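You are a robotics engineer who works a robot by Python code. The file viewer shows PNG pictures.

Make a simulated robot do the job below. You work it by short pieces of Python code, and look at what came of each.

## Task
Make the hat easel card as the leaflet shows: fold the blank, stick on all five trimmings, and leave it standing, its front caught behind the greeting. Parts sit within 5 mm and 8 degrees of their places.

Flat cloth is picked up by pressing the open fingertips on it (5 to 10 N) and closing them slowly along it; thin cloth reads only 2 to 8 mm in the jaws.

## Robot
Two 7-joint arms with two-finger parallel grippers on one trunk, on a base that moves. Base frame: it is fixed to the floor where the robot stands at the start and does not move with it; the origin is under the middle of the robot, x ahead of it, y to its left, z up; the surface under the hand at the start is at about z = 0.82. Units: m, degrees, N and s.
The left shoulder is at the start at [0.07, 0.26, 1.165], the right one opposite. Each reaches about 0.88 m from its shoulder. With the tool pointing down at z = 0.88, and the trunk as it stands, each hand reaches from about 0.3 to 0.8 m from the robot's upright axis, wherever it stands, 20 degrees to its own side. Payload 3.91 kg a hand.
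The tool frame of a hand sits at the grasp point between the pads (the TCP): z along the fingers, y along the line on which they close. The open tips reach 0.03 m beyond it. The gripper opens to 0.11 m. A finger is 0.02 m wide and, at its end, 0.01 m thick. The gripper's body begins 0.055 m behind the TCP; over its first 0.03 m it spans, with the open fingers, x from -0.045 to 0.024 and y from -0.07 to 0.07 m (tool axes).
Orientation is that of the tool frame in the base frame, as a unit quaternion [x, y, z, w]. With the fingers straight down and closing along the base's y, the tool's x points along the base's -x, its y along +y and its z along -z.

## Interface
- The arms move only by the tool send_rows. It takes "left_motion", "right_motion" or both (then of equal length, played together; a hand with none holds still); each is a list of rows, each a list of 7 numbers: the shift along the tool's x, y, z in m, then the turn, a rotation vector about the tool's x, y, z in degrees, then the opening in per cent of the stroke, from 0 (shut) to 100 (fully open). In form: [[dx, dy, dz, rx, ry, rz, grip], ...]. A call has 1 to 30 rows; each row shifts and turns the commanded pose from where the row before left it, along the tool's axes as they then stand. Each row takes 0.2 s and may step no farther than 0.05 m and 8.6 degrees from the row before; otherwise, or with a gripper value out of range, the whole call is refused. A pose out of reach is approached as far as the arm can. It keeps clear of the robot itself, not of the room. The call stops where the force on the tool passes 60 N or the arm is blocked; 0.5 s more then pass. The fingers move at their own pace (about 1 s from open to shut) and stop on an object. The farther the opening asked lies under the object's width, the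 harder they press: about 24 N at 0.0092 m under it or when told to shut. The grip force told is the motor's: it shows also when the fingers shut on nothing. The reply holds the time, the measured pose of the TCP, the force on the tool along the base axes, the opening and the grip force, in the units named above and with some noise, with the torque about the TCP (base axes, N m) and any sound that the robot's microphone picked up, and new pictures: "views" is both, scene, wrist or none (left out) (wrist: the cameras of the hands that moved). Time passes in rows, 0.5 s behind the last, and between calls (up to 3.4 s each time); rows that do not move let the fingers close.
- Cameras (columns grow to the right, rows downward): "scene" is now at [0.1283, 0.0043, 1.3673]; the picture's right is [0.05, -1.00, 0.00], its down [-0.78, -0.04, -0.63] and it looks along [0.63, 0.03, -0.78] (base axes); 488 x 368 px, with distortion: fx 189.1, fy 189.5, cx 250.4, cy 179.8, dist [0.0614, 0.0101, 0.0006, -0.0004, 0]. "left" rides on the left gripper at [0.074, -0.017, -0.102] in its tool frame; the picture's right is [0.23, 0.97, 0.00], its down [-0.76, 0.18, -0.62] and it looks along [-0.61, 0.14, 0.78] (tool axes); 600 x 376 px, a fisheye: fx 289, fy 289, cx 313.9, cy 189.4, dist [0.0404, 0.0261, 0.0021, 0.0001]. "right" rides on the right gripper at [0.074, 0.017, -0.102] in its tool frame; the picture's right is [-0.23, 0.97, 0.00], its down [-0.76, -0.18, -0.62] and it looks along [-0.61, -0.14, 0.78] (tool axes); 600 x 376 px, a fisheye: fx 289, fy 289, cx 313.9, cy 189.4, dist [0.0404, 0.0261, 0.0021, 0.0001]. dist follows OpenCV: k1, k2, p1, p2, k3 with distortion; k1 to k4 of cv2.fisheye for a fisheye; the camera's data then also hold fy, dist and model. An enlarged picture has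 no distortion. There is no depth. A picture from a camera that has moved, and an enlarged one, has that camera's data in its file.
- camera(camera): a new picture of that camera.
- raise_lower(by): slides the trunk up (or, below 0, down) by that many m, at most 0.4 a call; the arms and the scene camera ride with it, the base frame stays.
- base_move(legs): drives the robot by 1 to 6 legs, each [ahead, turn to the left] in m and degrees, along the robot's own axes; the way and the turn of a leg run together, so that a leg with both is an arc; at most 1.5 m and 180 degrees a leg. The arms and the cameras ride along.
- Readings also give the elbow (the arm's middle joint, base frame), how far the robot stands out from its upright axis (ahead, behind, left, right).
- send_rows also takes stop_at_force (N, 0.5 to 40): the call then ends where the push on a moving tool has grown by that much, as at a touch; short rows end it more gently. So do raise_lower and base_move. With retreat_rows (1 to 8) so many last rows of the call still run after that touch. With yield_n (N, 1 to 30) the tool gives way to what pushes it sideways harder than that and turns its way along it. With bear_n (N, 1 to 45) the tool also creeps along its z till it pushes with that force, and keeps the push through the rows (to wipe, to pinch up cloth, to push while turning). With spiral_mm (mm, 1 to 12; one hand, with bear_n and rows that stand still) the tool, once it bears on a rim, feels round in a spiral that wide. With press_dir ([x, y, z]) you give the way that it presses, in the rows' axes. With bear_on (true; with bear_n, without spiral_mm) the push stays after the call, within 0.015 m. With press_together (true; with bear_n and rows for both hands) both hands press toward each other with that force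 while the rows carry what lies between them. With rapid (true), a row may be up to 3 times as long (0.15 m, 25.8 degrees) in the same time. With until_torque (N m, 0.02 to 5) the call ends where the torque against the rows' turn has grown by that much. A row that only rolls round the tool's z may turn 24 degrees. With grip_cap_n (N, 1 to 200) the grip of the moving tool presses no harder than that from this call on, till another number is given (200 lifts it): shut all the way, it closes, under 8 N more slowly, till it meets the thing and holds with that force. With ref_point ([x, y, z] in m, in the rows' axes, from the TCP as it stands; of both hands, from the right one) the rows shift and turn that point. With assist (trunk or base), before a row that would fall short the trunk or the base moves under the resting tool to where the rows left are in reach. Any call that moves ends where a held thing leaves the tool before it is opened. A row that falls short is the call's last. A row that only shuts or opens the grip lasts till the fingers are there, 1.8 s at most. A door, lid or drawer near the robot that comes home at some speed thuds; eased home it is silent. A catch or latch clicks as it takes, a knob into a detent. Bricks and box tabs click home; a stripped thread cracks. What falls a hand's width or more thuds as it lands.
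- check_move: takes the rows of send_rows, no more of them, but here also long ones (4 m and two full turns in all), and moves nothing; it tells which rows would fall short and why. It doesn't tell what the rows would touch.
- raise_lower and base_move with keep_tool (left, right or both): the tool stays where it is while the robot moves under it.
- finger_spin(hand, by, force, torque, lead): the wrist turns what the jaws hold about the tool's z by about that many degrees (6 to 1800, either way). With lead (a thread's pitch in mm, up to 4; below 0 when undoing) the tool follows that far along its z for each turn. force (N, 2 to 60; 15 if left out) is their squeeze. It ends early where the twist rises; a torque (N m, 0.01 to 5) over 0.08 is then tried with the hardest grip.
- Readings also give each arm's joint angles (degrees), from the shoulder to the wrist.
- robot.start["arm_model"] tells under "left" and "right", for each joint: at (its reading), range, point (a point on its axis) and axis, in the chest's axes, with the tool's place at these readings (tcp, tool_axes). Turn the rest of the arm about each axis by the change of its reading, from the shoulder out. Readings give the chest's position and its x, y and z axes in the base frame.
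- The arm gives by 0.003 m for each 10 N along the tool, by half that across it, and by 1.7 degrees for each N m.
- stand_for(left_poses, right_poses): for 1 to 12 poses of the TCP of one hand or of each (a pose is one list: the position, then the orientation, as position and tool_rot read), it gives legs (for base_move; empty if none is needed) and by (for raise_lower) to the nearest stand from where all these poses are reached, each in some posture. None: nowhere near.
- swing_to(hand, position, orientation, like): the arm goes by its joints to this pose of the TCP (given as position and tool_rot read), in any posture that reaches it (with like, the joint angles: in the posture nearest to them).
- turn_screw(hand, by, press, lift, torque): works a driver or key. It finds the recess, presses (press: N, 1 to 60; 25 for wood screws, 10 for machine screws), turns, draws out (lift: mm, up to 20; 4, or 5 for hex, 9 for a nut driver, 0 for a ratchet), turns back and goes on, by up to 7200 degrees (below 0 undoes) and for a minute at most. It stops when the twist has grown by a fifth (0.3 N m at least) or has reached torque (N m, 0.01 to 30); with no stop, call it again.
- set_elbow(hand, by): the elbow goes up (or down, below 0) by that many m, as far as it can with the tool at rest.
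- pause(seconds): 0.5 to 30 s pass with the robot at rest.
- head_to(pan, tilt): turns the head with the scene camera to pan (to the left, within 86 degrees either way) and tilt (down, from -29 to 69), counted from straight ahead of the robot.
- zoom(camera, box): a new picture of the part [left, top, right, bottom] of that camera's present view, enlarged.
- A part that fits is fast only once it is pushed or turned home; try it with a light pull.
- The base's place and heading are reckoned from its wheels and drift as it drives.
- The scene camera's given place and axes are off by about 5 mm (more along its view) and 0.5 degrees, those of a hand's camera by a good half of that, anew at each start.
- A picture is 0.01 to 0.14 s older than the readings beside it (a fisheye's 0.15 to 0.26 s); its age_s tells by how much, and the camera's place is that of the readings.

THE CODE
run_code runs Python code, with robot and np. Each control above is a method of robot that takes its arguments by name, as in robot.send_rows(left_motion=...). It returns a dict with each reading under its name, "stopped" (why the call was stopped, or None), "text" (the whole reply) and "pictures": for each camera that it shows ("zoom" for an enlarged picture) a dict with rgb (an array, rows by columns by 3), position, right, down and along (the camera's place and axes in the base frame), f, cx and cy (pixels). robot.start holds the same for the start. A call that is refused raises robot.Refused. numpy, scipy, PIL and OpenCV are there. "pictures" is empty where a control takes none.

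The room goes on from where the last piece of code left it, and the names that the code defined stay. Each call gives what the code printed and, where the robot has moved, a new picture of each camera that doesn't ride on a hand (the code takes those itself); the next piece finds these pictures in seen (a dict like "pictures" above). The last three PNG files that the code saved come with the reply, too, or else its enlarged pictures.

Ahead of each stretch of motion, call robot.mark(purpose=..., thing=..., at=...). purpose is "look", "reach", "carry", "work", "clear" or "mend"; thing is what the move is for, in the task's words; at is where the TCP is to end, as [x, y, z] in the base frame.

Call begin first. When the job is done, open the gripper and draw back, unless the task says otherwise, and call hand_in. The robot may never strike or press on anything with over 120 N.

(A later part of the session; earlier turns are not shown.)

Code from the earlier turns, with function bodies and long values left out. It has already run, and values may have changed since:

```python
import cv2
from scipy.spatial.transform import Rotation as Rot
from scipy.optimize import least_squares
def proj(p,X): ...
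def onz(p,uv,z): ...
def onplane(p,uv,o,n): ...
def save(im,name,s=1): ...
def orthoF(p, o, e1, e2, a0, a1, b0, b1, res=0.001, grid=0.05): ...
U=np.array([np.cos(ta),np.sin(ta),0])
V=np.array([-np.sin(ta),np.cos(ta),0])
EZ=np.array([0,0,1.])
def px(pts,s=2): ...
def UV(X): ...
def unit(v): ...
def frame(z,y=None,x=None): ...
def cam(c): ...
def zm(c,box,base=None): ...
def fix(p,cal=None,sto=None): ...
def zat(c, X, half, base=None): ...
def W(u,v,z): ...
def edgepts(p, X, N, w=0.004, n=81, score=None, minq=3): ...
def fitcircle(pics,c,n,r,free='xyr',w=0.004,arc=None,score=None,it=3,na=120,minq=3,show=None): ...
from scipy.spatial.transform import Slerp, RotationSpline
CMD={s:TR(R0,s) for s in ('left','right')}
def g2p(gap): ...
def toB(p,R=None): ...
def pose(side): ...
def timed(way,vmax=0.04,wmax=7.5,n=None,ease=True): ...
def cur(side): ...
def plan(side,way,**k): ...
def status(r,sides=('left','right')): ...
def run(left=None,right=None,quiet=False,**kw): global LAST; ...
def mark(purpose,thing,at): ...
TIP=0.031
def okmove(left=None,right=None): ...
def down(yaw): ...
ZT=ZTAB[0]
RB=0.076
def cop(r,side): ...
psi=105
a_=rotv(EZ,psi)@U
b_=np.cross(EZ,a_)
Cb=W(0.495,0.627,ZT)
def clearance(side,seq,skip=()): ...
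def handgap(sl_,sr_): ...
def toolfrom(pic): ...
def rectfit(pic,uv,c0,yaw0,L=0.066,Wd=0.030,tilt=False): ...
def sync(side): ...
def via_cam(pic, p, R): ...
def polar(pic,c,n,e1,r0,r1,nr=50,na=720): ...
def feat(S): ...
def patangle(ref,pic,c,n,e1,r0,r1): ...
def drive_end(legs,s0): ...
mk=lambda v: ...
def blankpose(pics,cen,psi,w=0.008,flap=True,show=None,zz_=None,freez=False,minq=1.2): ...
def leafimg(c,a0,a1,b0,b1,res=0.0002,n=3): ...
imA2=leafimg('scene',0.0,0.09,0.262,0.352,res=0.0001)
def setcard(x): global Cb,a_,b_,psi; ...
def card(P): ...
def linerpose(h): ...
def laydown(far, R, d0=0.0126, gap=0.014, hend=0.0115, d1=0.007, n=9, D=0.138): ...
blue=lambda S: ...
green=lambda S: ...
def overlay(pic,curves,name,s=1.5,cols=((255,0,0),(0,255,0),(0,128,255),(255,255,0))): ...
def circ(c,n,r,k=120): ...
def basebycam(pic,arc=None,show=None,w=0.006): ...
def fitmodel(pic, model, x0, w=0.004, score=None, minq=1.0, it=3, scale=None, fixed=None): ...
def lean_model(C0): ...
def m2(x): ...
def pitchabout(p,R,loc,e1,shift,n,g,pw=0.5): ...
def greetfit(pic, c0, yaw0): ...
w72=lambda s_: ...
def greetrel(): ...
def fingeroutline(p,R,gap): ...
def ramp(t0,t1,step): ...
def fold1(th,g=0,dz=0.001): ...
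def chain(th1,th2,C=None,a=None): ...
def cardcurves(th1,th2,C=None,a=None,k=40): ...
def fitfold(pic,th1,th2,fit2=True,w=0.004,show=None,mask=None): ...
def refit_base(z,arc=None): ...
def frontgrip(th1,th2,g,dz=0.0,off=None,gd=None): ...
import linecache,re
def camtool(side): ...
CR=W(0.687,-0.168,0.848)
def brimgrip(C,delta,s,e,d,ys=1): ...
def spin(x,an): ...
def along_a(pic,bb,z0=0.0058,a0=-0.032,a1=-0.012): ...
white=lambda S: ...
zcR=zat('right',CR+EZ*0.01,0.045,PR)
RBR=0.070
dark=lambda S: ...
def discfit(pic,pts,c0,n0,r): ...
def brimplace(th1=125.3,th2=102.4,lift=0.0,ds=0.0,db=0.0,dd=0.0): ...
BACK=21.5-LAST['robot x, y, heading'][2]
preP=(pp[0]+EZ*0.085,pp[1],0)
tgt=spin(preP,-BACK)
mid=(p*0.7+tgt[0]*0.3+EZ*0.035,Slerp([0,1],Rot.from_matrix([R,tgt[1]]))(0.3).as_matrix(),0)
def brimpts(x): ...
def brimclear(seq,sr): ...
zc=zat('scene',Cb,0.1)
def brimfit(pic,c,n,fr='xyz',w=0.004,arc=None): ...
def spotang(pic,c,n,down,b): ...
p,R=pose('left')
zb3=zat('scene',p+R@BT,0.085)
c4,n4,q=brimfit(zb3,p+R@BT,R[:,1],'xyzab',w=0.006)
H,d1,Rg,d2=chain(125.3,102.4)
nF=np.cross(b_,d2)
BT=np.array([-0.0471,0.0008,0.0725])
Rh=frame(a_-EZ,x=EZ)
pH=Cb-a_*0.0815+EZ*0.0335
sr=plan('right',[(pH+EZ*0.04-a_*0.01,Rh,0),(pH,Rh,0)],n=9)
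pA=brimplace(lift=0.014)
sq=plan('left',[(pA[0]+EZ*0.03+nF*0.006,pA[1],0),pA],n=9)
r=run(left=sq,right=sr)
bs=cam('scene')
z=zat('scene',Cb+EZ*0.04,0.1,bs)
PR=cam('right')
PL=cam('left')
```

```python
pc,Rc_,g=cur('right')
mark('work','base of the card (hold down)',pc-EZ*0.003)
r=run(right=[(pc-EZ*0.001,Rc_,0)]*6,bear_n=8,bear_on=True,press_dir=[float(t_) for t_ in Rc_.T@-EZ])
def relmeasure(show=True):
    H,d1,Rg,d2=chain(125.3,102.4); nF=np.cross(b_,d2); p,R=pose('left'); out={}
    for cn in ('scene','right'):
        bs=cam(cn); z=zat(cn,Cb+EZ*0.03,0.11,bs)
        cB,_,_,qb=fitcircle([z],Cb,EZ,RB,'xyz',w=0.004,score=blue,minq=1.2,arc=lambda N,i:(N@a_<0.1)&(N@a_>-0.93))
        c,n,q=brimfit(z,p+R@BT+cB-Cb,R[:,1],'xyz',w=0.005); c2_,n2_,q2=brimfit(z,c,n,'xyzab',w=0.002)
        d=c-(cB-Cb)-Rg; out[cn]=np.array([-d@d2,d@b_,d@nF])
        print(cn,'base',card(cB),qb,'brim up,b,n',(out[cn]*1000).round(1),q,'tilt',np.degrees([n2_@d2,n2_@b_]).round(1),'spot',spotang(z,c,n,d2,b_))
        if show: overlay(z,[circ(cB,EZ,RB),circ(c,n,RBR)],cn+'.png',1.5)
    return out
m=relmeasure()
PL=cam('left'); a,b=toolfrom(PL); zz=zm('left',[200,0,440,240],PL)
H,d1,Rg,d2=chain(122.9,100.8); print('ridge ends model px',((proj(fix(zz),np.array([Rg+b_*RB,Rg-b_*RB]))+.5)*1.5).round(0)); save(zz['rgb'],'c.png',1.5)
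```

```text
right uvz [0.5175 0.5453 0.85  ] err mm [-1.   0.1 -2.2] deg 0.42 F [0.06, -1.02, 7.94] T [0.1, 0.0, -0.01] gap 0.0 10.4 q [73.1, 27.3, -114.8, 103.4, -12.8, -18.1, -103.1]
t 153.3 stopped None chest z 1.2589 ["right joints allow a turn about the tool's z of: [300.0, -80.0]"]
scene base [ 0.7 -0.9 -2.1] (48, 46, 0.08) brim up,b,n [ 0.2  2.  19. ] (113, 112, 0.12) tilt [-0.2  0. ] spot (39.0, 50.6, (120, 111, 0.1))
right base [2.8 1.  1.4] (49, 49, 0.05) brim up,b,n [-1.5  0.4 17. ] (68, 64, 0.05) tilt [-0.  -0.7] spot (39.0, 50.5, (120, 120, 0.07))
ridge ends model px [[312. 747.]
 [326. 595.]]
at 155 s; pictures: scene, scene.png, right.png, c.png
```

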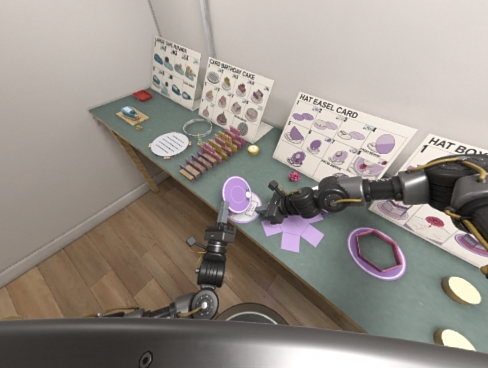

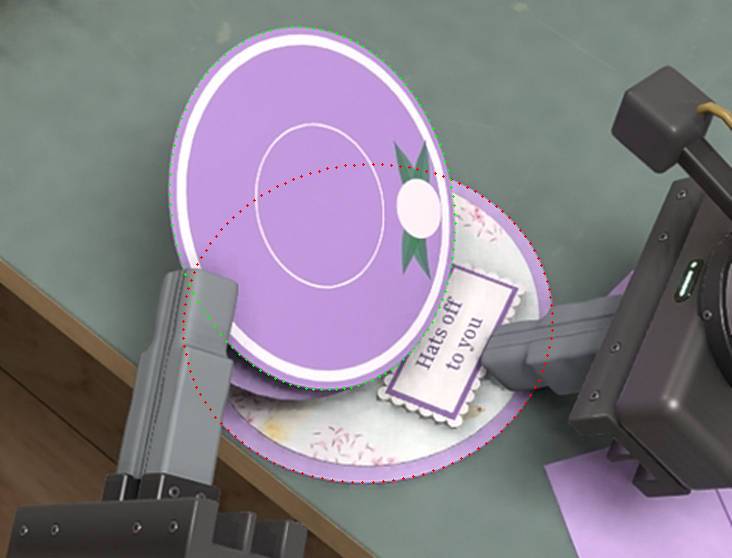

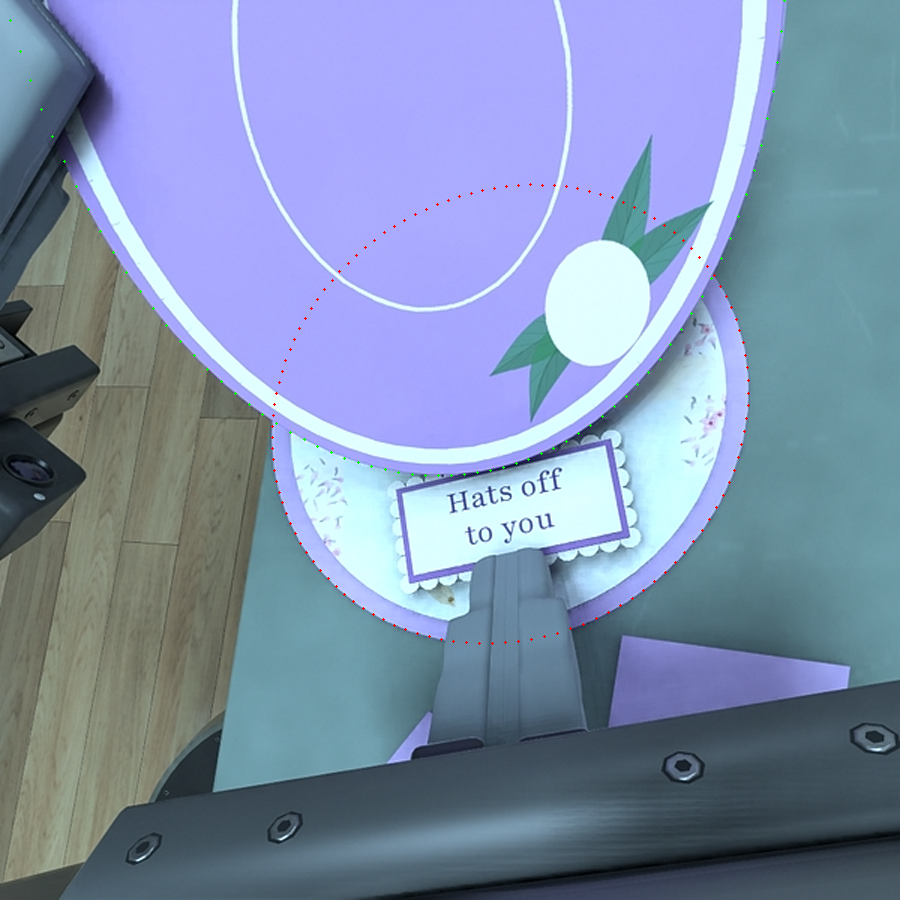

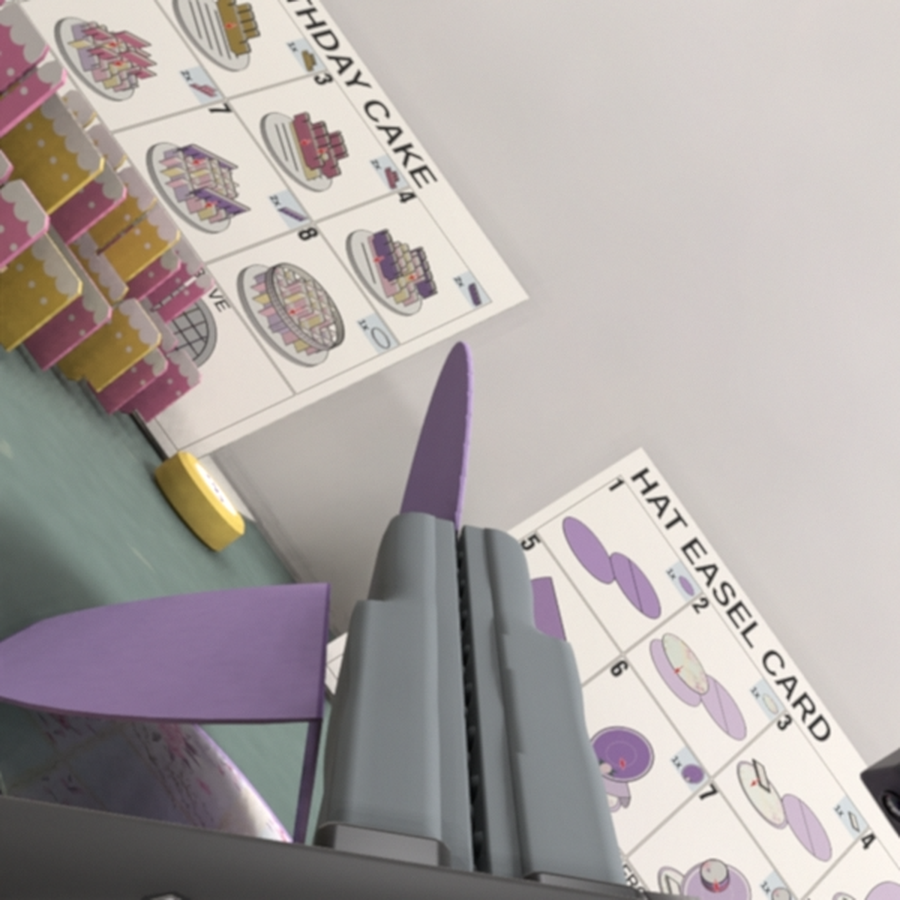

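```python
H,d1,Rg,d2=chain(125.3,102.4); nF=np.cross(b_,d2); up_=-d2
p,R,g=cur('left'); pN=p+up_*0.0026-b_*0.0004-nF*0.0115
sq=plan('left',[(p+up_*0.0022-b_*0.0004-nF*0.006,R,0),(pN,R,0)],n=5)
mark('carry','brim',pN-nF*0.004)
r=run(left=sq,stop_at_force=2.5); status(r,['right'])
m=relmeasure()
PL=cam('left'); zz=zm('left',[200,0,440,240],PL); save(zz['rgb'],'c.png',1.5)
```

```text
left uvz [0.4039 0.6403 0.8938] err mm [-0.4  0.1  0.8] deg 0.22 F [0.8, 0.4, 0.5] T [0.02, 0.0, 0.04] gap 0.0001 24.0 q [4.8, 17.9, -70.2, 97.2, 68.0, 10.3, -123.4]
t 157.5 stopped None chest z 1.2589 ["left joints allow a turn about the tool's z of: [50.0, -320.0]"]
right uvz [0.5175 0.5453 0.85  ] err mm [-1.   0.1 -2.2] deg 0.26 F [0.7, -0.4, 8.3] T [0.08, -0.01, -0.02] gap 0.0 10.3 q [73.2, 27.3, -114.8, 103.4, -12.9, -18.2, -103.0]
t 157.5 stopped None chest z 1.2589 ["left joints allow a turn about the tool's z of: [50.0, -320.0]"]
scene base [ 0.8 -1.1 -2.3] (49, 47, 0.08) brim up,b,n [3.6 2.3 6.2] (114, 113, 0.09) tilt [-0.2 -0. ] spot (39.0, 50.6, (120, 119, 0.09))
right base [2.8 1.1 1.6] (49, 49, 0.06) brim up,b,n [1.8 0.5 4.1] (67, 64, 0.05) tilt [ 0.6 -0.1] spot (39.0, 50.5, (120, 120, 0.09))
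at 160 s; pictures: scene, scene.png, right.png, c.png
```

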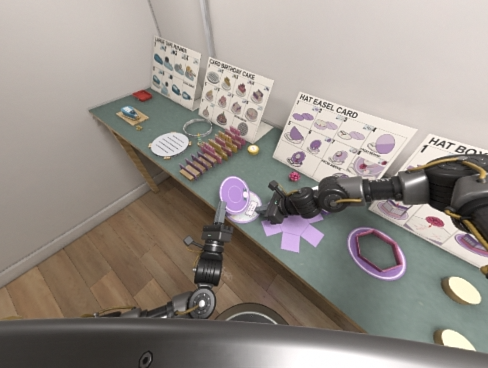

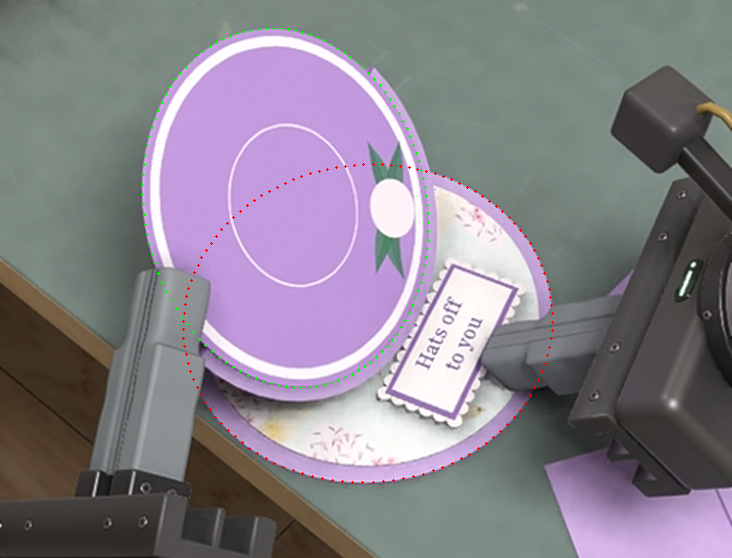

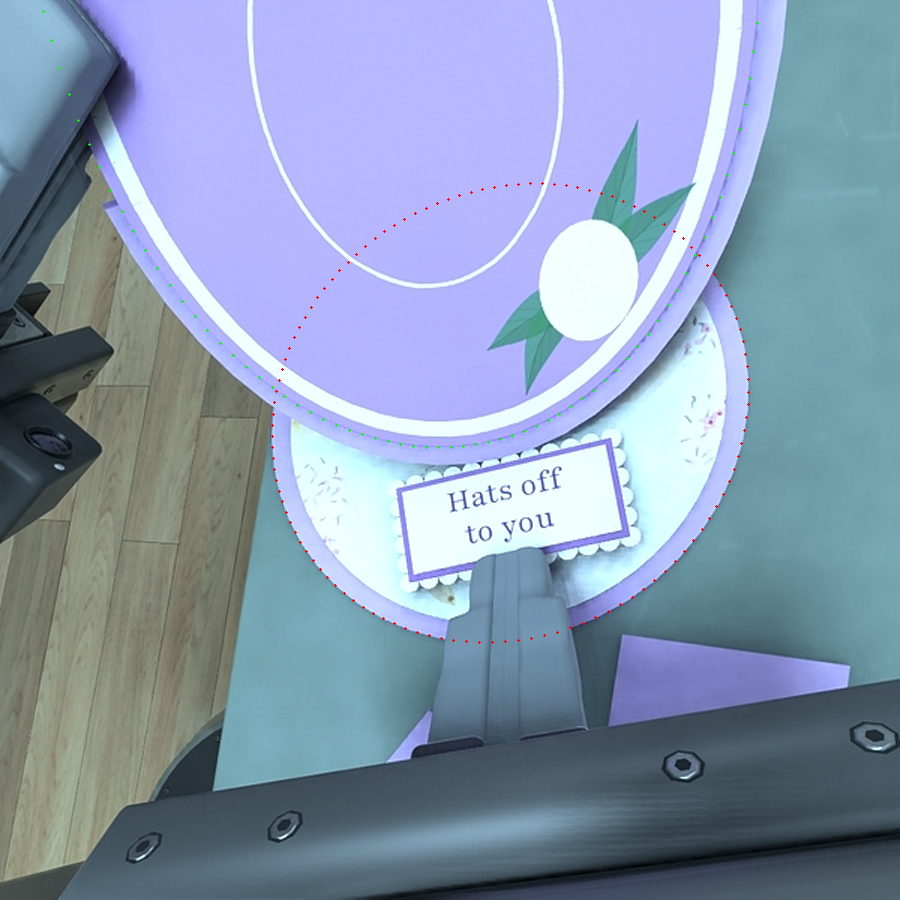

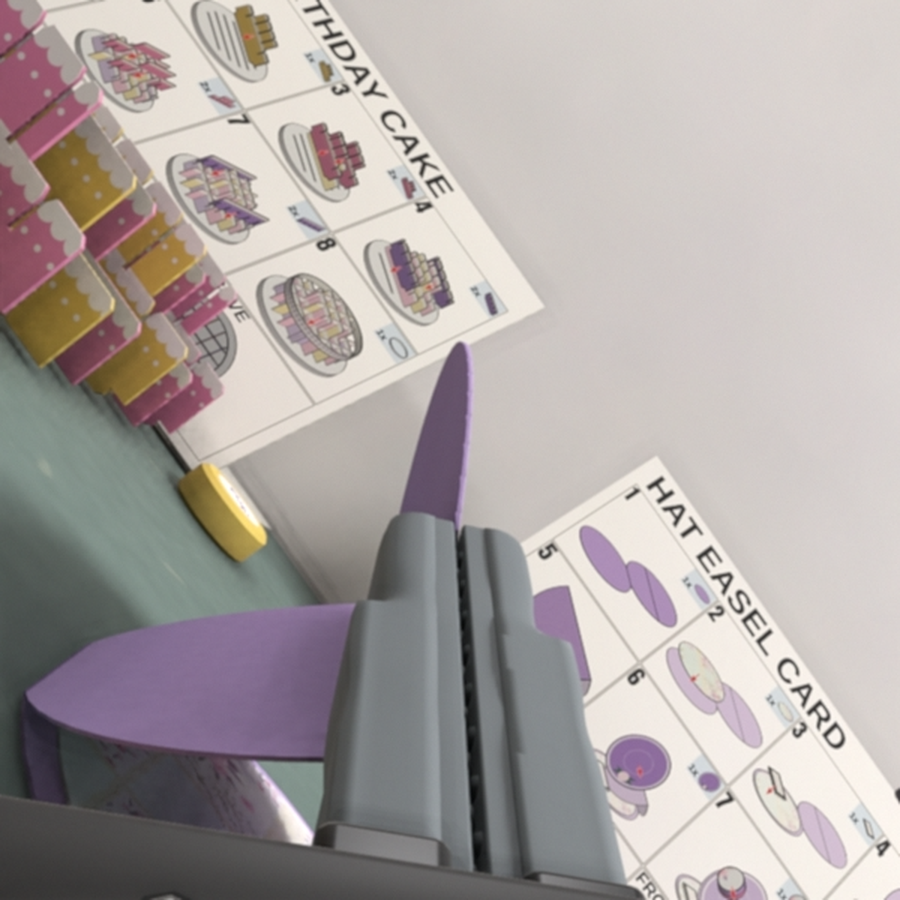

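```python
def margin(show='m.png'):
    p,R=pose('left'); res={}; ims=[]
    for cn in ('right','scene'):
        bs=cam(cn); z=zat(cn,Cb+EZ*0.03,0.11,bs); f=fix(z)
        c,n,q=brimfit(z,p+R@BT,R[:,1],'xyz',w=0.005); c,n,q=brimfit(z,c,n,'xyz',w=0.002)
        t=np.radians(np.linspace(-80,85,56)); N=np.cos(t)[:,None]*d2+np.sin(t)[:,None]*b_
        uv,ok,tt=edgepts(z,c+0.0755*N,N,w=0.0035,score=lambda S:S[...,2]-S[...,1],minq=1.0)
        def rs(x):
            cc=c+x[0]*up_+x[1]*b_+x[2]*nF; return np.linalg.norm(onplane(f,uv,cc,nF)-cc,axis=1)-RB
        s=least_squares(rs,[0,0,-0.002],loss='cauchy',f_scale=0.0003,x_scale=0.001)
        s2=least_squares(lambda x:rs([x[0],x[1],-0.001]),[0,0],loss='cauchy',f_scale=0.0003,x_scale=0.001)
        print(cn,'brim rel. front (up,b,n)',(-s.x*1000).round(1),len(uv),int((np.abs(s.fun)<0.0004).sum()),'| if flat on it',(-s2.x*1000).round(1),int((np.abs(s2.fun)<0.0004).sum()))
        res[cn]=-s.x; ims.append(orthoF(f,c,up_,b_,-0.085,0.02,-0.085,0.085,res=0.00025,grid=0))
    if show: save(np.vstack(ims),show,1.3)
    return res
mg=margin()
```

```text
right brim rel. front (up,b,n) [0.2 0.7 2.9] 56 46 | if flat on it [-0.6  0.9] 35
scene brim rel. front (up,b,n) [4.2 4.6 8.1] 56 47 | if flat on it [-0.7  0.2] 42
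at 164 s; pictures: m.png
```

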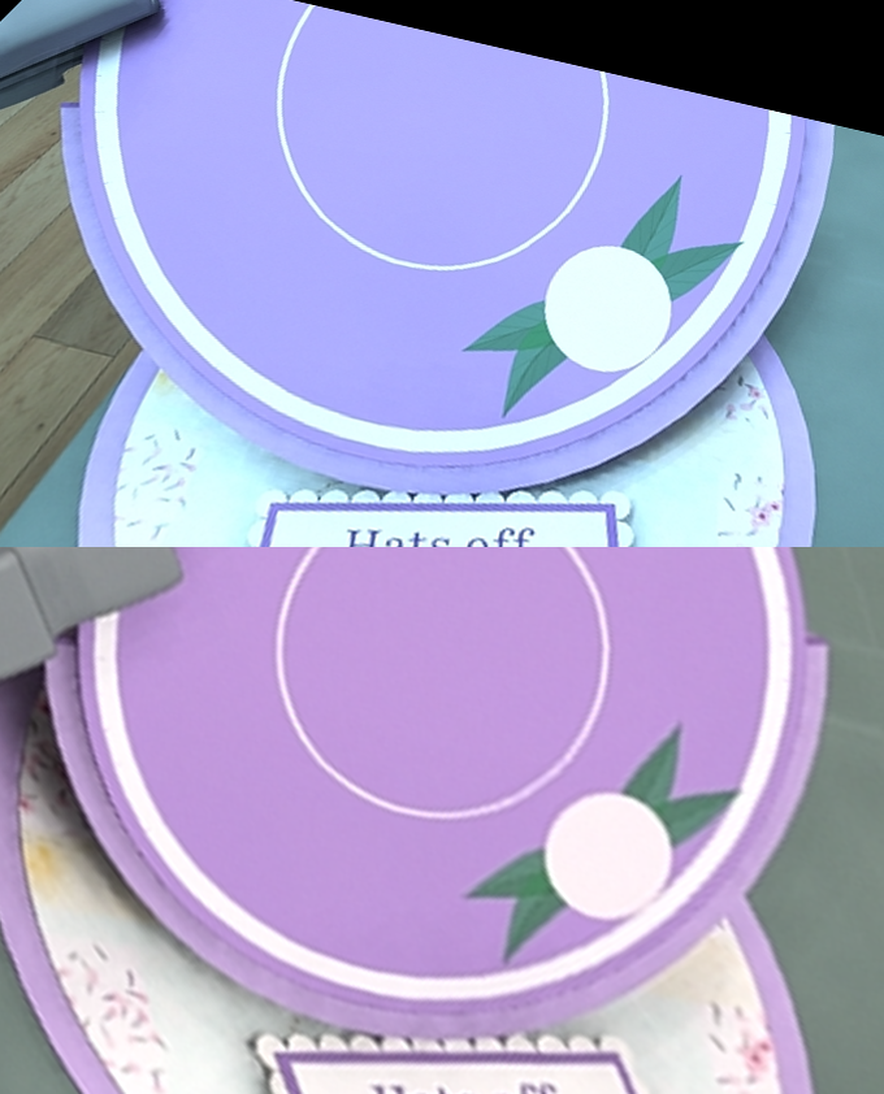

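```python
p,R,g=cur('left'); p1=p-nF*0.0015-b_*0.0004
mark('work','brim: press on',p-nF*0.004)
r=run(left=[(p1,R,0)]*12,bear_n=3.2,press_dir=[float(t_) for t_ in R.T@-nF]); status(r,['right'])
F=np.array(r['left_mean force']); print('F n',F@nF,'up',F@up_,'b',F@b_,'moved n',(pose('left')[0]-p)@nF*1000)
m=relmeasure(show=False); mg=margin()
PL=cam('left'); zz=zm('left',[200,0,440,240],PL); save(zz['rgb'],'c.png',1.5)
```

```text
left uvz [0.4038 0.6416 0.8915] err mm [-0.5  0.3 -0.5] deg 0.4 F [0.09, -2.07, 2.78] T [-0.06, -0.03, -0.01] gap 0.0001 24.2 q [4.8, 18.0, -70.0, 96.7, 67.9, 10.5, -122.6]
t 166.3 stopped None chest z 1.2589 ["left joints allow a turn about the tool's z of: [50.0, -320.0]"]
right uvz [0.5175 0.5454 0.85  ] err mm [-1.   0.2 -2.2] deg 0.38 F [0.05, -0.48, 8.55] T [0.1, 0.02, -0.04] gap 0.0 11.3 q [73.1, 27.3, -114.8, 103.3, -12.8, -18.2, -103.2]
t 166.3 stopped None chest z 1.2589 ["left joints allow a turn about the tool's z of: [50.0, -320.0]"]
F n 3.4030156417736355 up 0.6621245276755344 b -0.04975592119960282 moved n -2.0305960936949776
scene base [ 0.8 -0.6 -1.8] (49, 47, 0.07) brim up,b,n [3.6 2.3 4.7] (113, 110, 0.18) tilt [-0.6  0.1] spot (39.2, 50.8, (119, 117, 0.1))
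right base [ 1.7 -0.4  1.5] (49, 49, 0.05) brim up,b,n [1.7 0.6 2.4] (68, 65, 0.04) tilt [-0.2 -0.1] spot (39.2, 50.5, (120, 120, 0.09))
right brim rel. front (up,b,n) [1.  0.7 0.8] 55 46 | if flat on it [1.1 0.7] 46
scene brim rel. front (up,b,n) [2.2 1.6 2.6] 56 50 | if flat on it [1.1 0.7] 49
at 166 s; pictures: scene, m.png, c.png
```

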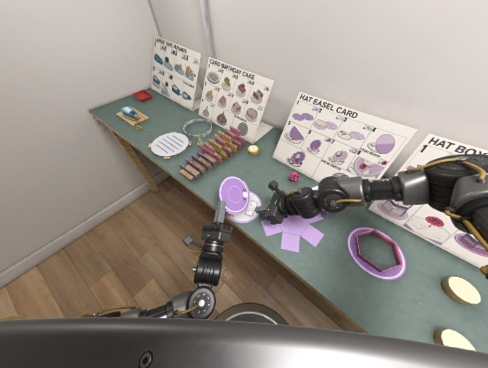

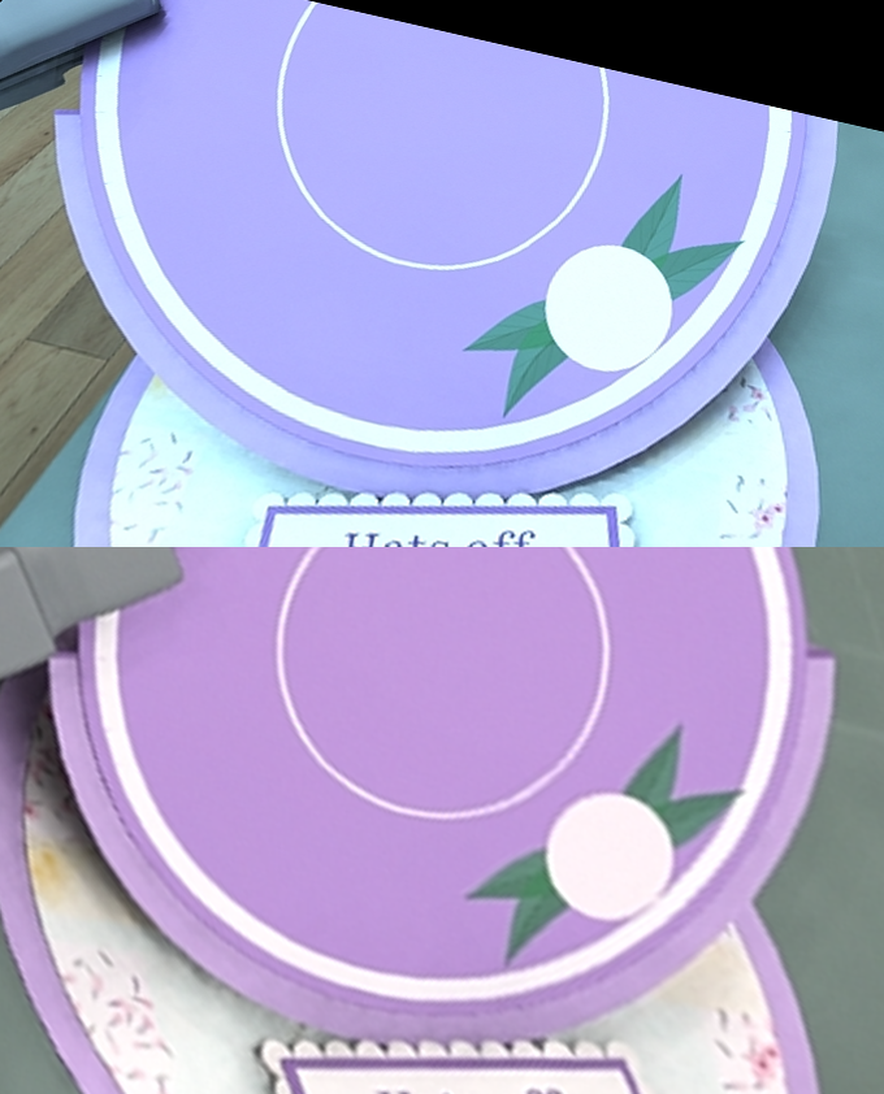

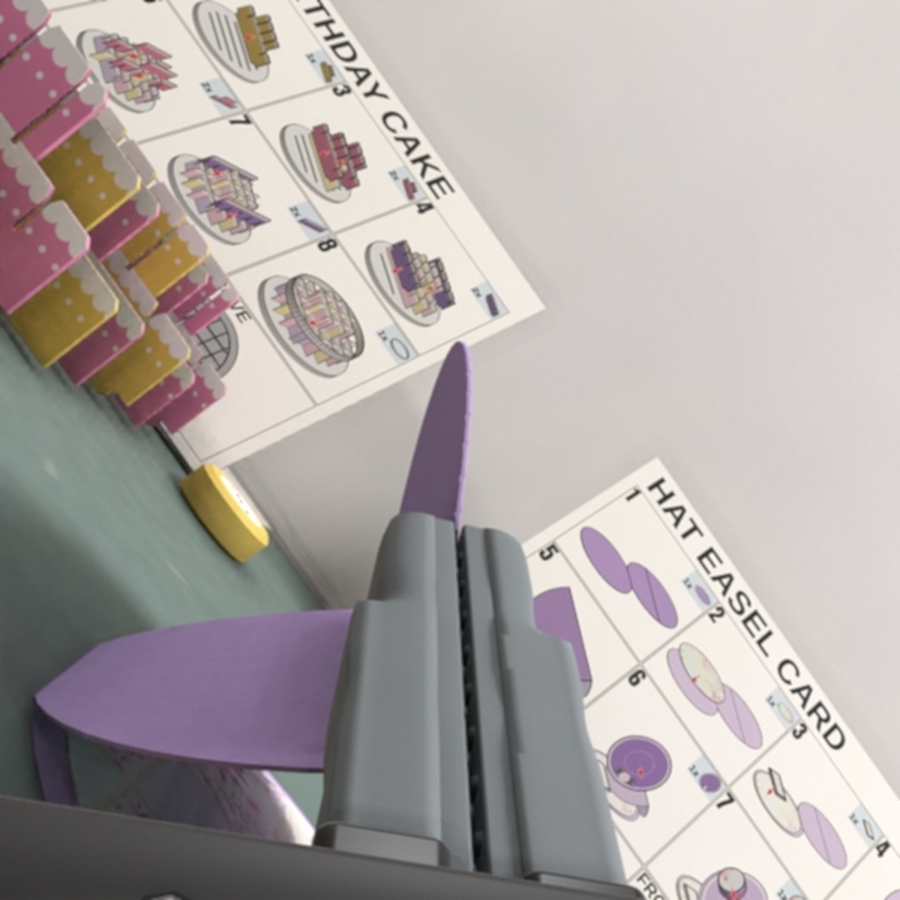

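```python
zz0=zz; z=zat('scene',Cb+EZ*0.04,0.1); f=fix(z)
fl=onz(f,px([[750,666],[868,392]],2),ZT+0.001); print('flap',card(fl))
SL=unit(-b_+a_*0.4)
p,R=pose('left'); pc,Rc_,g=cur('left'); CMD['left']=toB(pc-nF*0.001,Rc_); pc=cur('left')[0]
pr,Rr,g=cur('right')
p1=pc+nF*0.002+EZ*0.001
sq=[(pc+nF*0.001,Rc_,0),(p1,Rc_,0),(p1,Rc_,0),(p1+SL*0.002,Rc_,0),(p1+SL*0.005,Rc_,0),(p1+SL*0.007,Rc_,0)]
sr=timed([(pr,Rr,0),(pr+EZ*0.03-a_*0.006,Rr,0)],n=4)
mark('carry','card: in from the table edge',p1+SL*0.022)
r=run(left=sq,right=sr)
z=zat('scene',Cb,0.11); cB,_,_,qb=fitcircle([z],Cb+SL*0.005,EZ,RB,'xy',w=0.007,score=blue,minq=1.2,arc=lambda N,i:(N@a_<0.1)); print('base',card(cB),qb,'hand',card(pose('left')[0])-card(p))
mg=margin()
PL=cam('left'); zz=zm('left',[200,0,440,240],PL); save(zz['rgb'],'c.png',1.5)
```

```text
flap [[-90.5  35.6  -0.8]
 [-89.7 -57.8  -0.8]]
left uvz [0.4102 0.6467 0.8948] err mm [0.4 1.7 1.1] deg 0.28 F [0.1, -0.7, -0.5] T [0.0, -0.01, 0.01] gap 0.0001 24.3 q [5.5, 17.8, -69.6, 96.5, 67.3, 9.7, -122.8]
right uvz [0.5178 0.5387 0.8764] err mm [-2.5 -0.4 -5.8] deg 0.14 F [0.5, -0.1, 0.4] T [0.01, -0.02, 0.02] gap 0.0 10.4 q [76.2, 29.1, -113.8, 107.7, -16.0, -19.3, -100.1]
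t 167.8 stopped None chest z 1.2602 ["left joints allow a turn about the tool's z of: [50.0, -320.0]", "right joints allow a turn about the tool's z of: [290.0, -80.0]"]
base [ 3.5 -8.   0. ] (60, 53, 0.13) hand [ 3.2 -7.5  3.3]
right brim rel. front (up,b,n) [1.  0.6 1.2] 55 48 | if flat on it [0.9 0.6] 48
scene brim rel. front (up,b,n) [1.4 0.8 1.7] 55 51 | if flat on it [0.9 0.4] 51
at 168 s; pictures: scene, m.png, c.png
```

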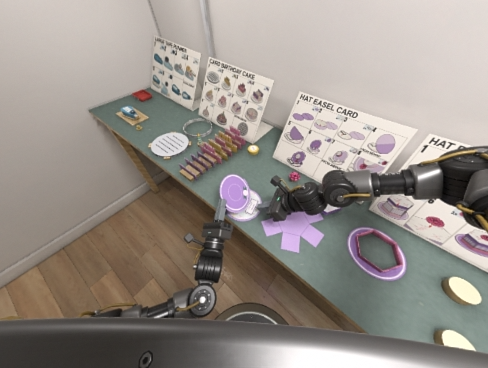

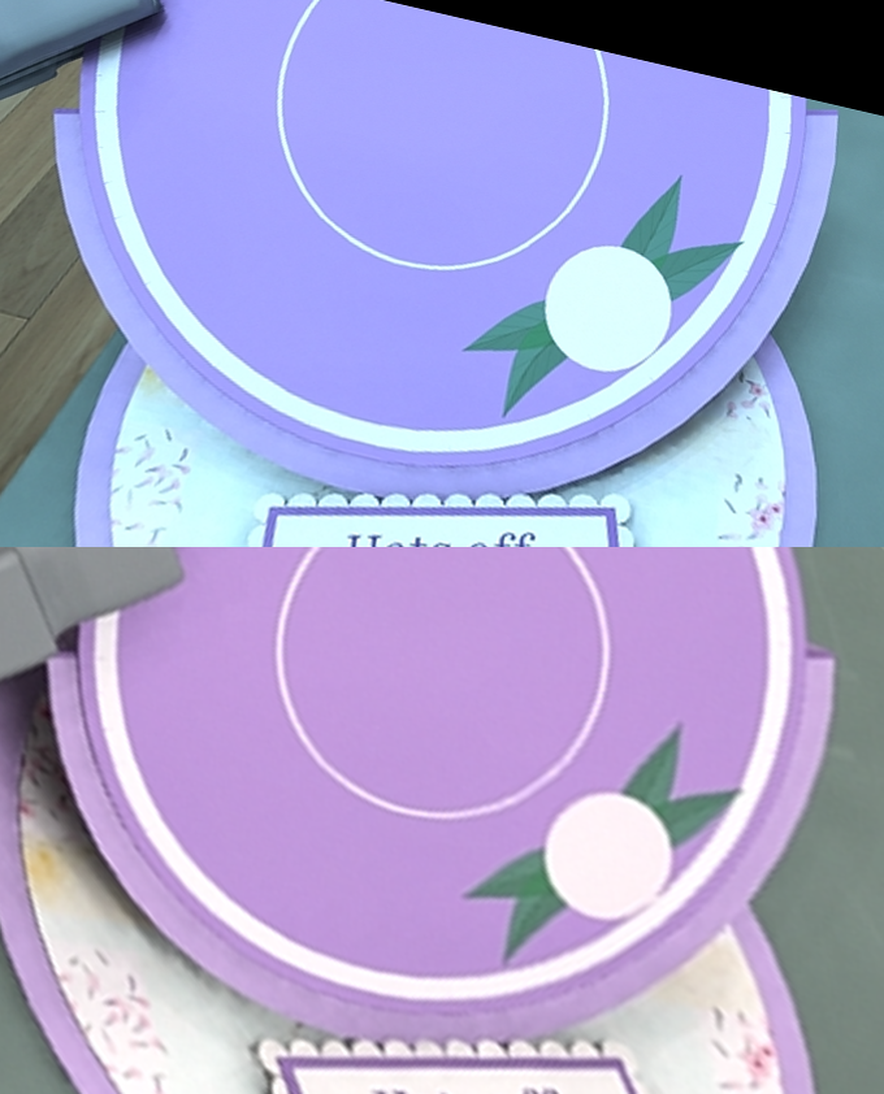

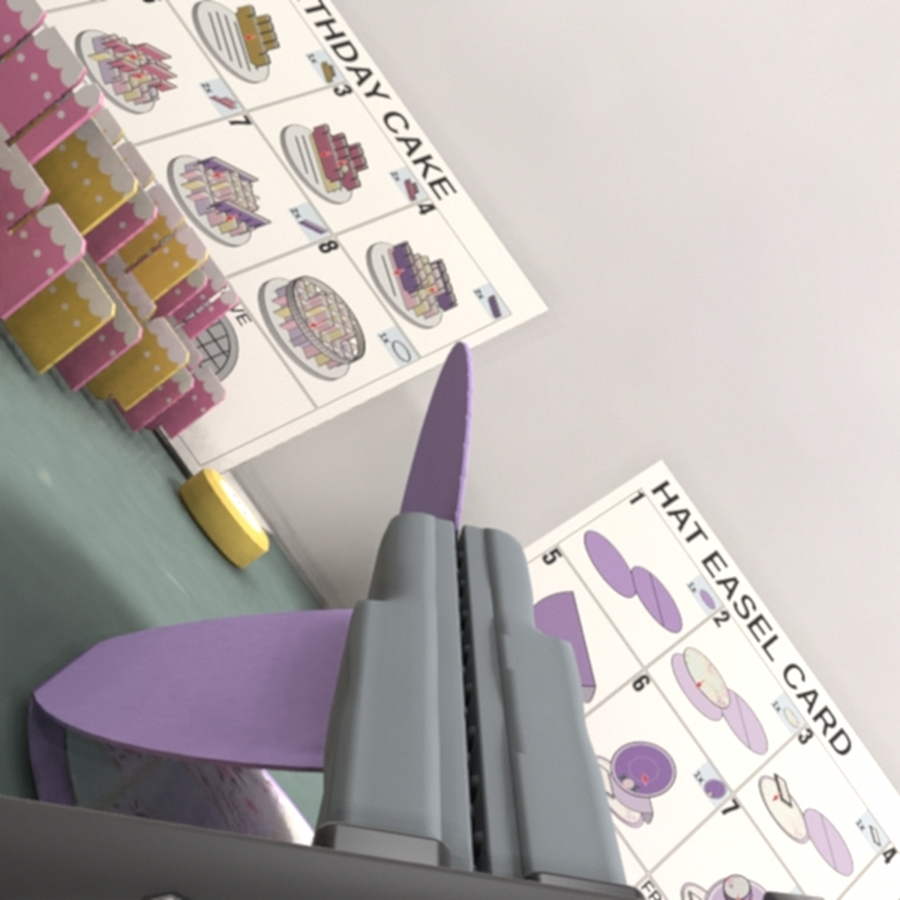

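```python
cC,_,rC,q=fitcircle([zcR],CR+EZ*0.021,EZ,0.027,'xyr',w=0.006,score=white); print(UV(cC),rC,q)
sync('right')
pl,Rl,g=cur('left'); pr,Rr,g=cur('right'); gC=g2p(0.084)
pe=pl+SL*0.015-EZ*0.003
hov=(np.r_[cC[:2],0.848+TIP+0.005+0.05],down(180),gC)
sr=plan('right',[(W(0.575,0.44,0.955),Slerp([0,1],Rot.from_matrix([Rr,hov[1]]))(0.2).as_matrix(),15),(W(0.665,0.15,0.98),Slerp([0,1],Rot.from_matrix([Rr,hov[1]]))(0.62).as_matrix(),50),hov],vmax=0.048,wmax=8.4)
sq=timed([(pl,Rl,0),(pl+SL*0.011-EZ*0.001,Rl,0),(pe,Rl,0)],n=6)
ok=okmove(left=sq+[sq[-1]]*(len(sr)-6),right=sr); print(len(sr),ok,clearance('right',sr,['card']),UV(hov[0]))
if ok[0]:
    mark('reach','crown',hov[0]-EZ*0.05)
    r=run(left=sq,right=sr)
    PR=cam('right'); save(PR['rgb'],'b.png',2); zc=zat('right',cC,0.045,PR); save(zc['rgb'],'c.png',1.5); z=zat('scene',Cb+SL*0.022+EZ*0.04,0.11); save(z['rgb'],'a.png',2)
```

```text
[ 0.6893 -0.1647  0.869 ] 0.026690003629807727 (120, 113, 0.02)
18 (True, 'every row is in reach') {'table': (45, 0), 'crown': (29, 17)} [ 0.6893 -0.1647  0.934 ]
left uvz [0.4229 0.6544 0.8924] err mm [0.9 0.1 1.7] deg 0.28 F [0.8, -1.2, -0.2] T [-0.04, -0.04, -0.04] gap 0.0001 23.9 q [6.9, 17.2, -68.7, 93.9, 66.4, 9.4, -120.8]
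right uvz [ 0.6925 -0.1626  0.9335] err mm [ 3.6  1.2 -0.5] deg 0.22 F [0.6, 0.7, 0.3] T [0.01, 0.02, 0.02] gap 0.0839 0.1 q [78.0, 105.0, -96.1, 96.9, -72.2, 0.9, -62.2]
t 173.1 stopped None chest z 1.262 ["left joints allow a turn about the tool's z of: [50.0, -310.0]", "right joints allow a turn about the tool's z of: [230.0, -110.0]"]
at 173 s; pictures: scene, b.png, c.png, a.png
```

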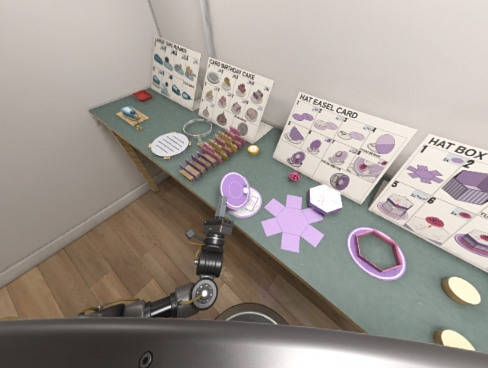

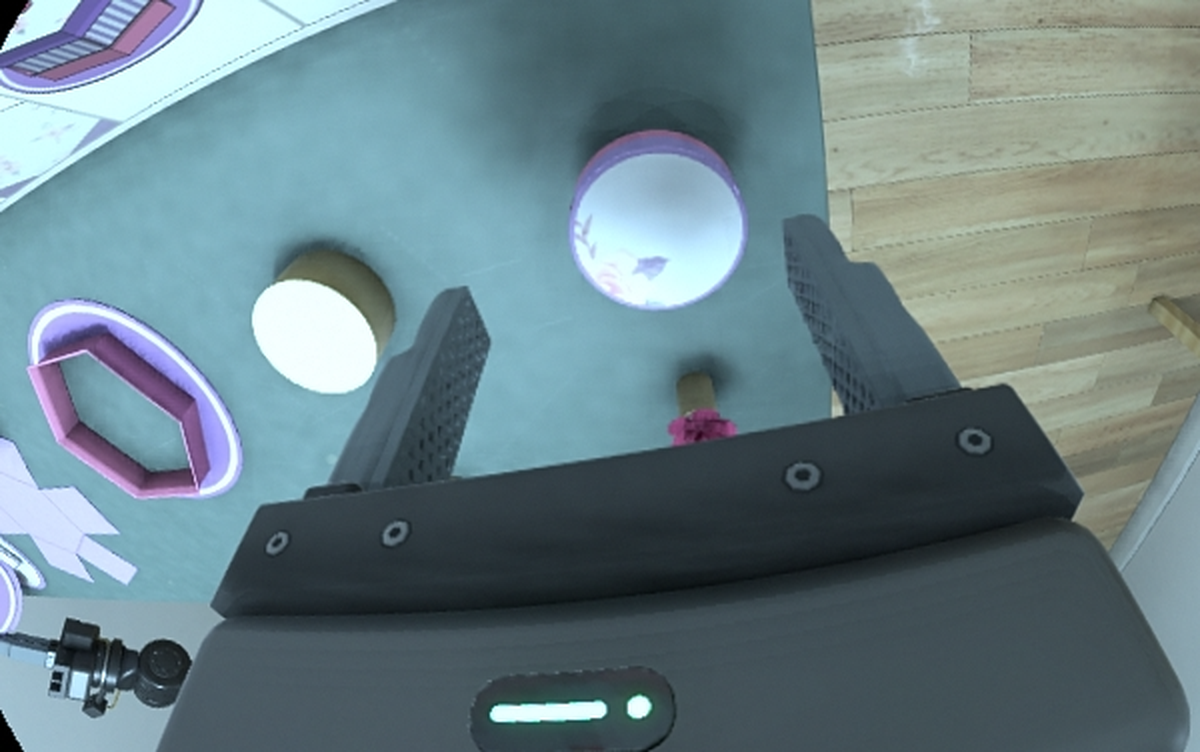

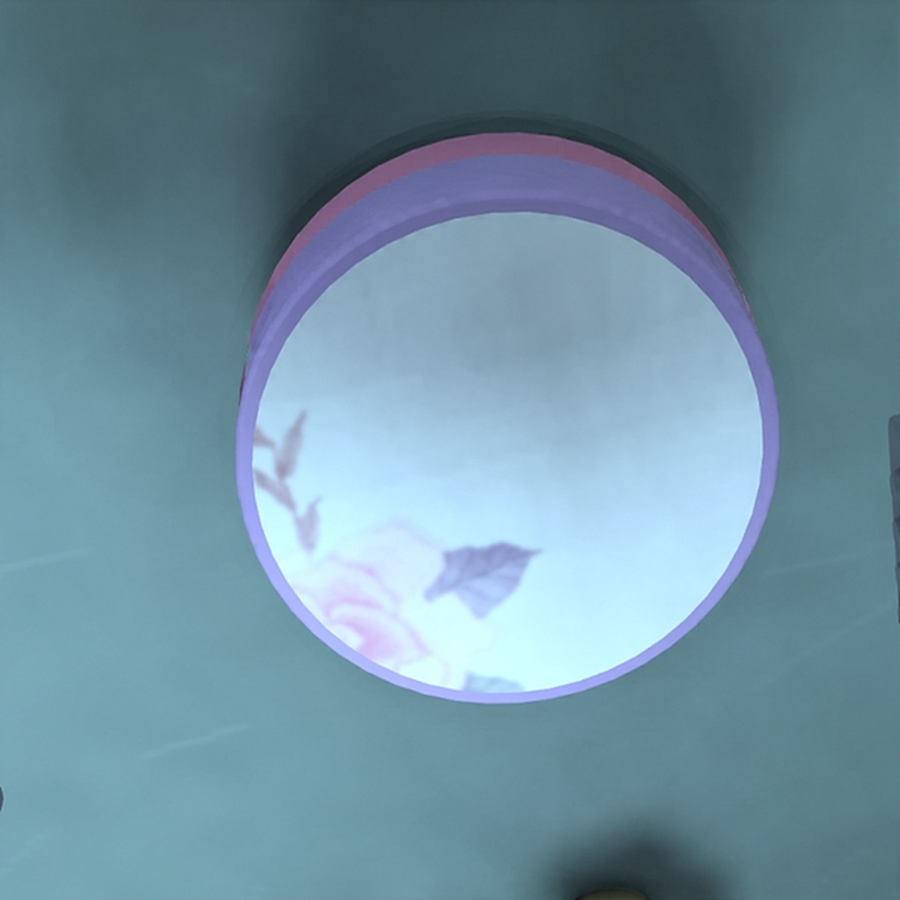

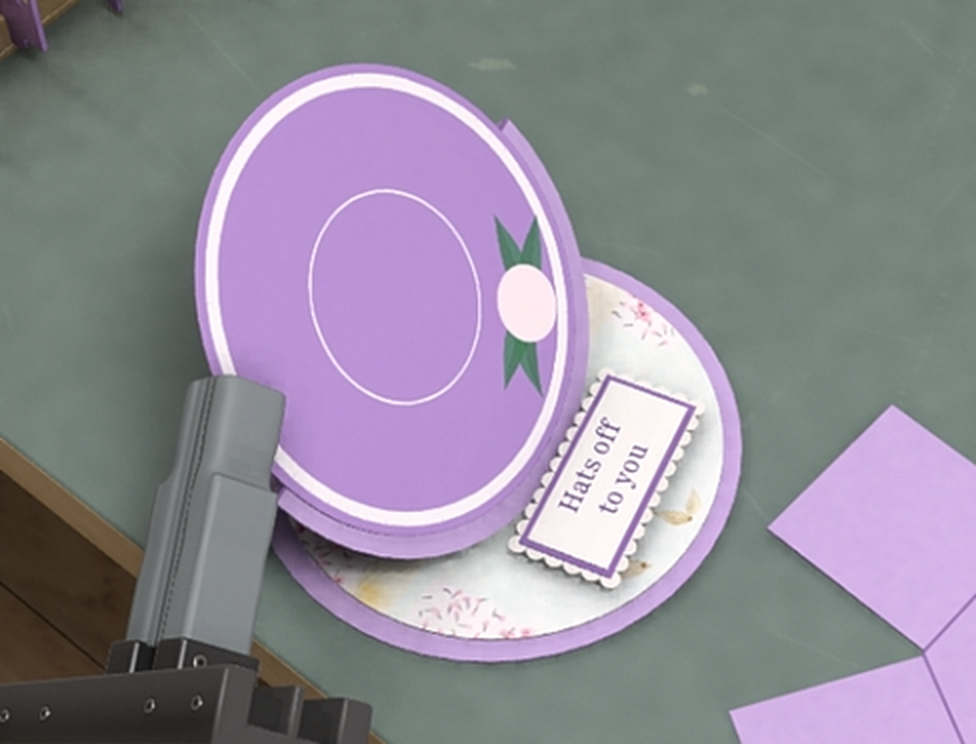

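```python
cC2,_,rC2,q=fitcircle([zc],cC,EZ,0.027,'xyr',w=0.005,score=white); print(UV(cC2),rC2,q)
cC3,_,rC3,q=fitcircle([zc,zcR],cC2,EZ,rC2,'xyzr',w=0.003,score=white); print(UV(cC3),rC3,q)
cC4,_,rC4,q=fitcircle([zc],cC2,EZ,0.029,'xyr',w=0.0012,score=blue,arc=lambda N,i:N@U<0); print('outer',UV(cC4),rC4,q)
real=orthoF(fix(zc),cC2,U,V,-0.03,0.03,-0.03,0.03,res=0.0001,grid=0)
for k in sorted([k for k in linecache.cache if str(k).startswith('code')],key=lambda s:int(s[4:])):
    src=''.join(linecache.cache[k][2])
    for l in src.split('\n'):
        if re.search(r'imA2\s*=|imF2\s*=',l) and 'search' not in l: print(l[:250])
save(real,'a.png',1.2)
big=leafimg('scene',0.0,0.22,0.0,0.34,res=0.0003,n=1); save(big,'b.png',1)
```

```text
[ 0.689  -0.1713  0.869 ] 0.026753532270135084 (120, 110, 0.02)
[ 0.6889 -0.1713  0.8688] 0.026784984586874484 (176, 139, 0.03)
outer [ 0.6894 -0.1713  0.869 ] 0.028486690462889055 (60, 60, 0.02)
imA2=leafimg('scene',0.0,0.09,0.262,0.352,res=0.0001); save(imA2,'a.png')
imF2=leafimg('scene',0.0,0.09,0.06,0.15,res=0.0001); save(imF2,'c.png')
at 173 s; pictures: a.png, b.png
```

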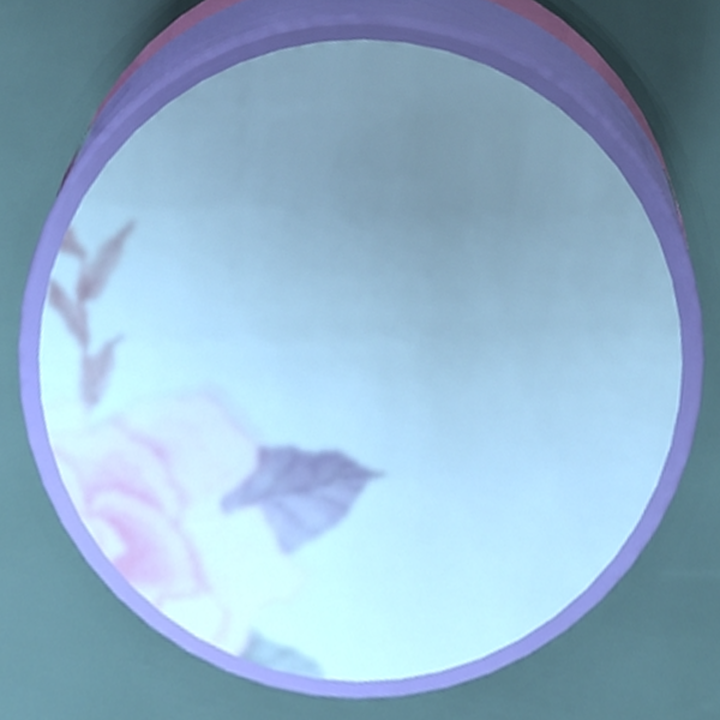

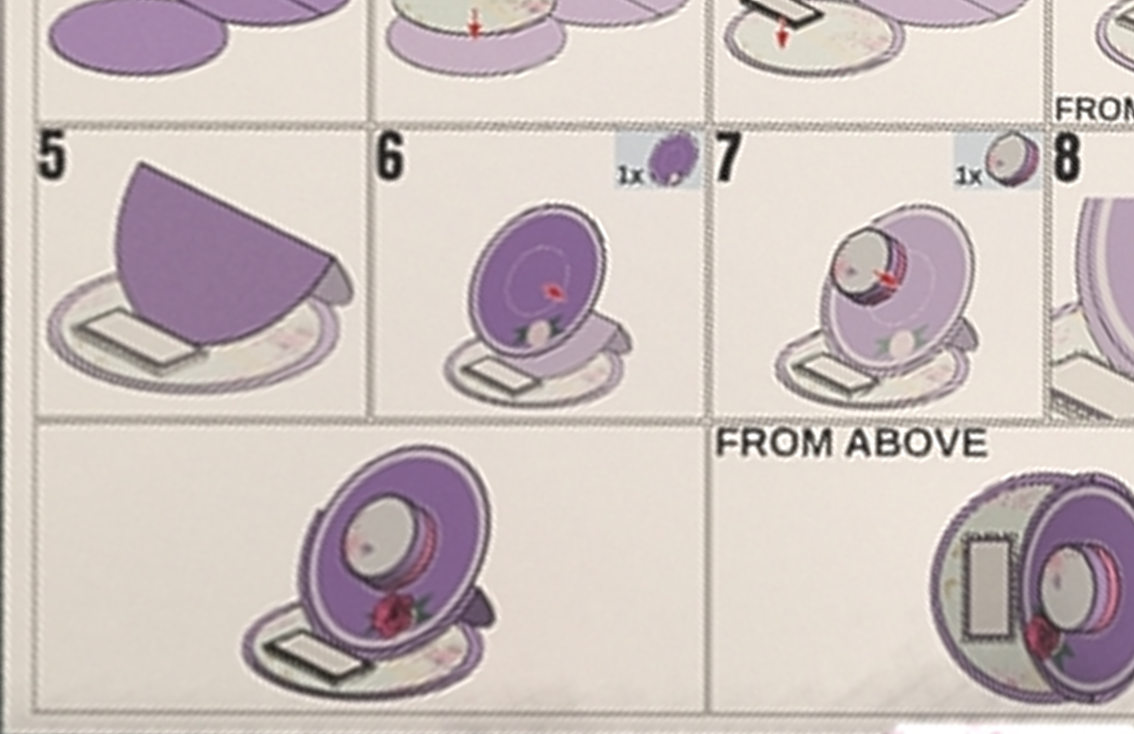

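```python
imA3=leafimg('scene',0.0,0.09,0.265,0.355,res=0.0001,n=3); save(imA3,'b.png',1)
# crown top ellipse in the older crop: centre (607,465), semi-axes 83 x 130 px for r=28.5 mm
def unsq(im,cx,cy,sx,sy):
    t=np.linspace(0.03,-0.03,600); UP,BB=np.meshgrid(t,t,indexing='ij')
    return cv2.remap(im,(cx+UP/0.0285*sx).astype(np.float32),(cy-BB/0.0285*sy).astype(np.float32),cv2.INTER_CUBIC)
le=unsq(imA2,607,465,83,130); le=np.clip((le.astype(float)-60)*2.4,0,255).astype(np.uint8)
save(np.hstack([le,real[:600,:600]]),'a.png',1.2)
```

```text
at 173 s; pictures: b.png, a.png
```

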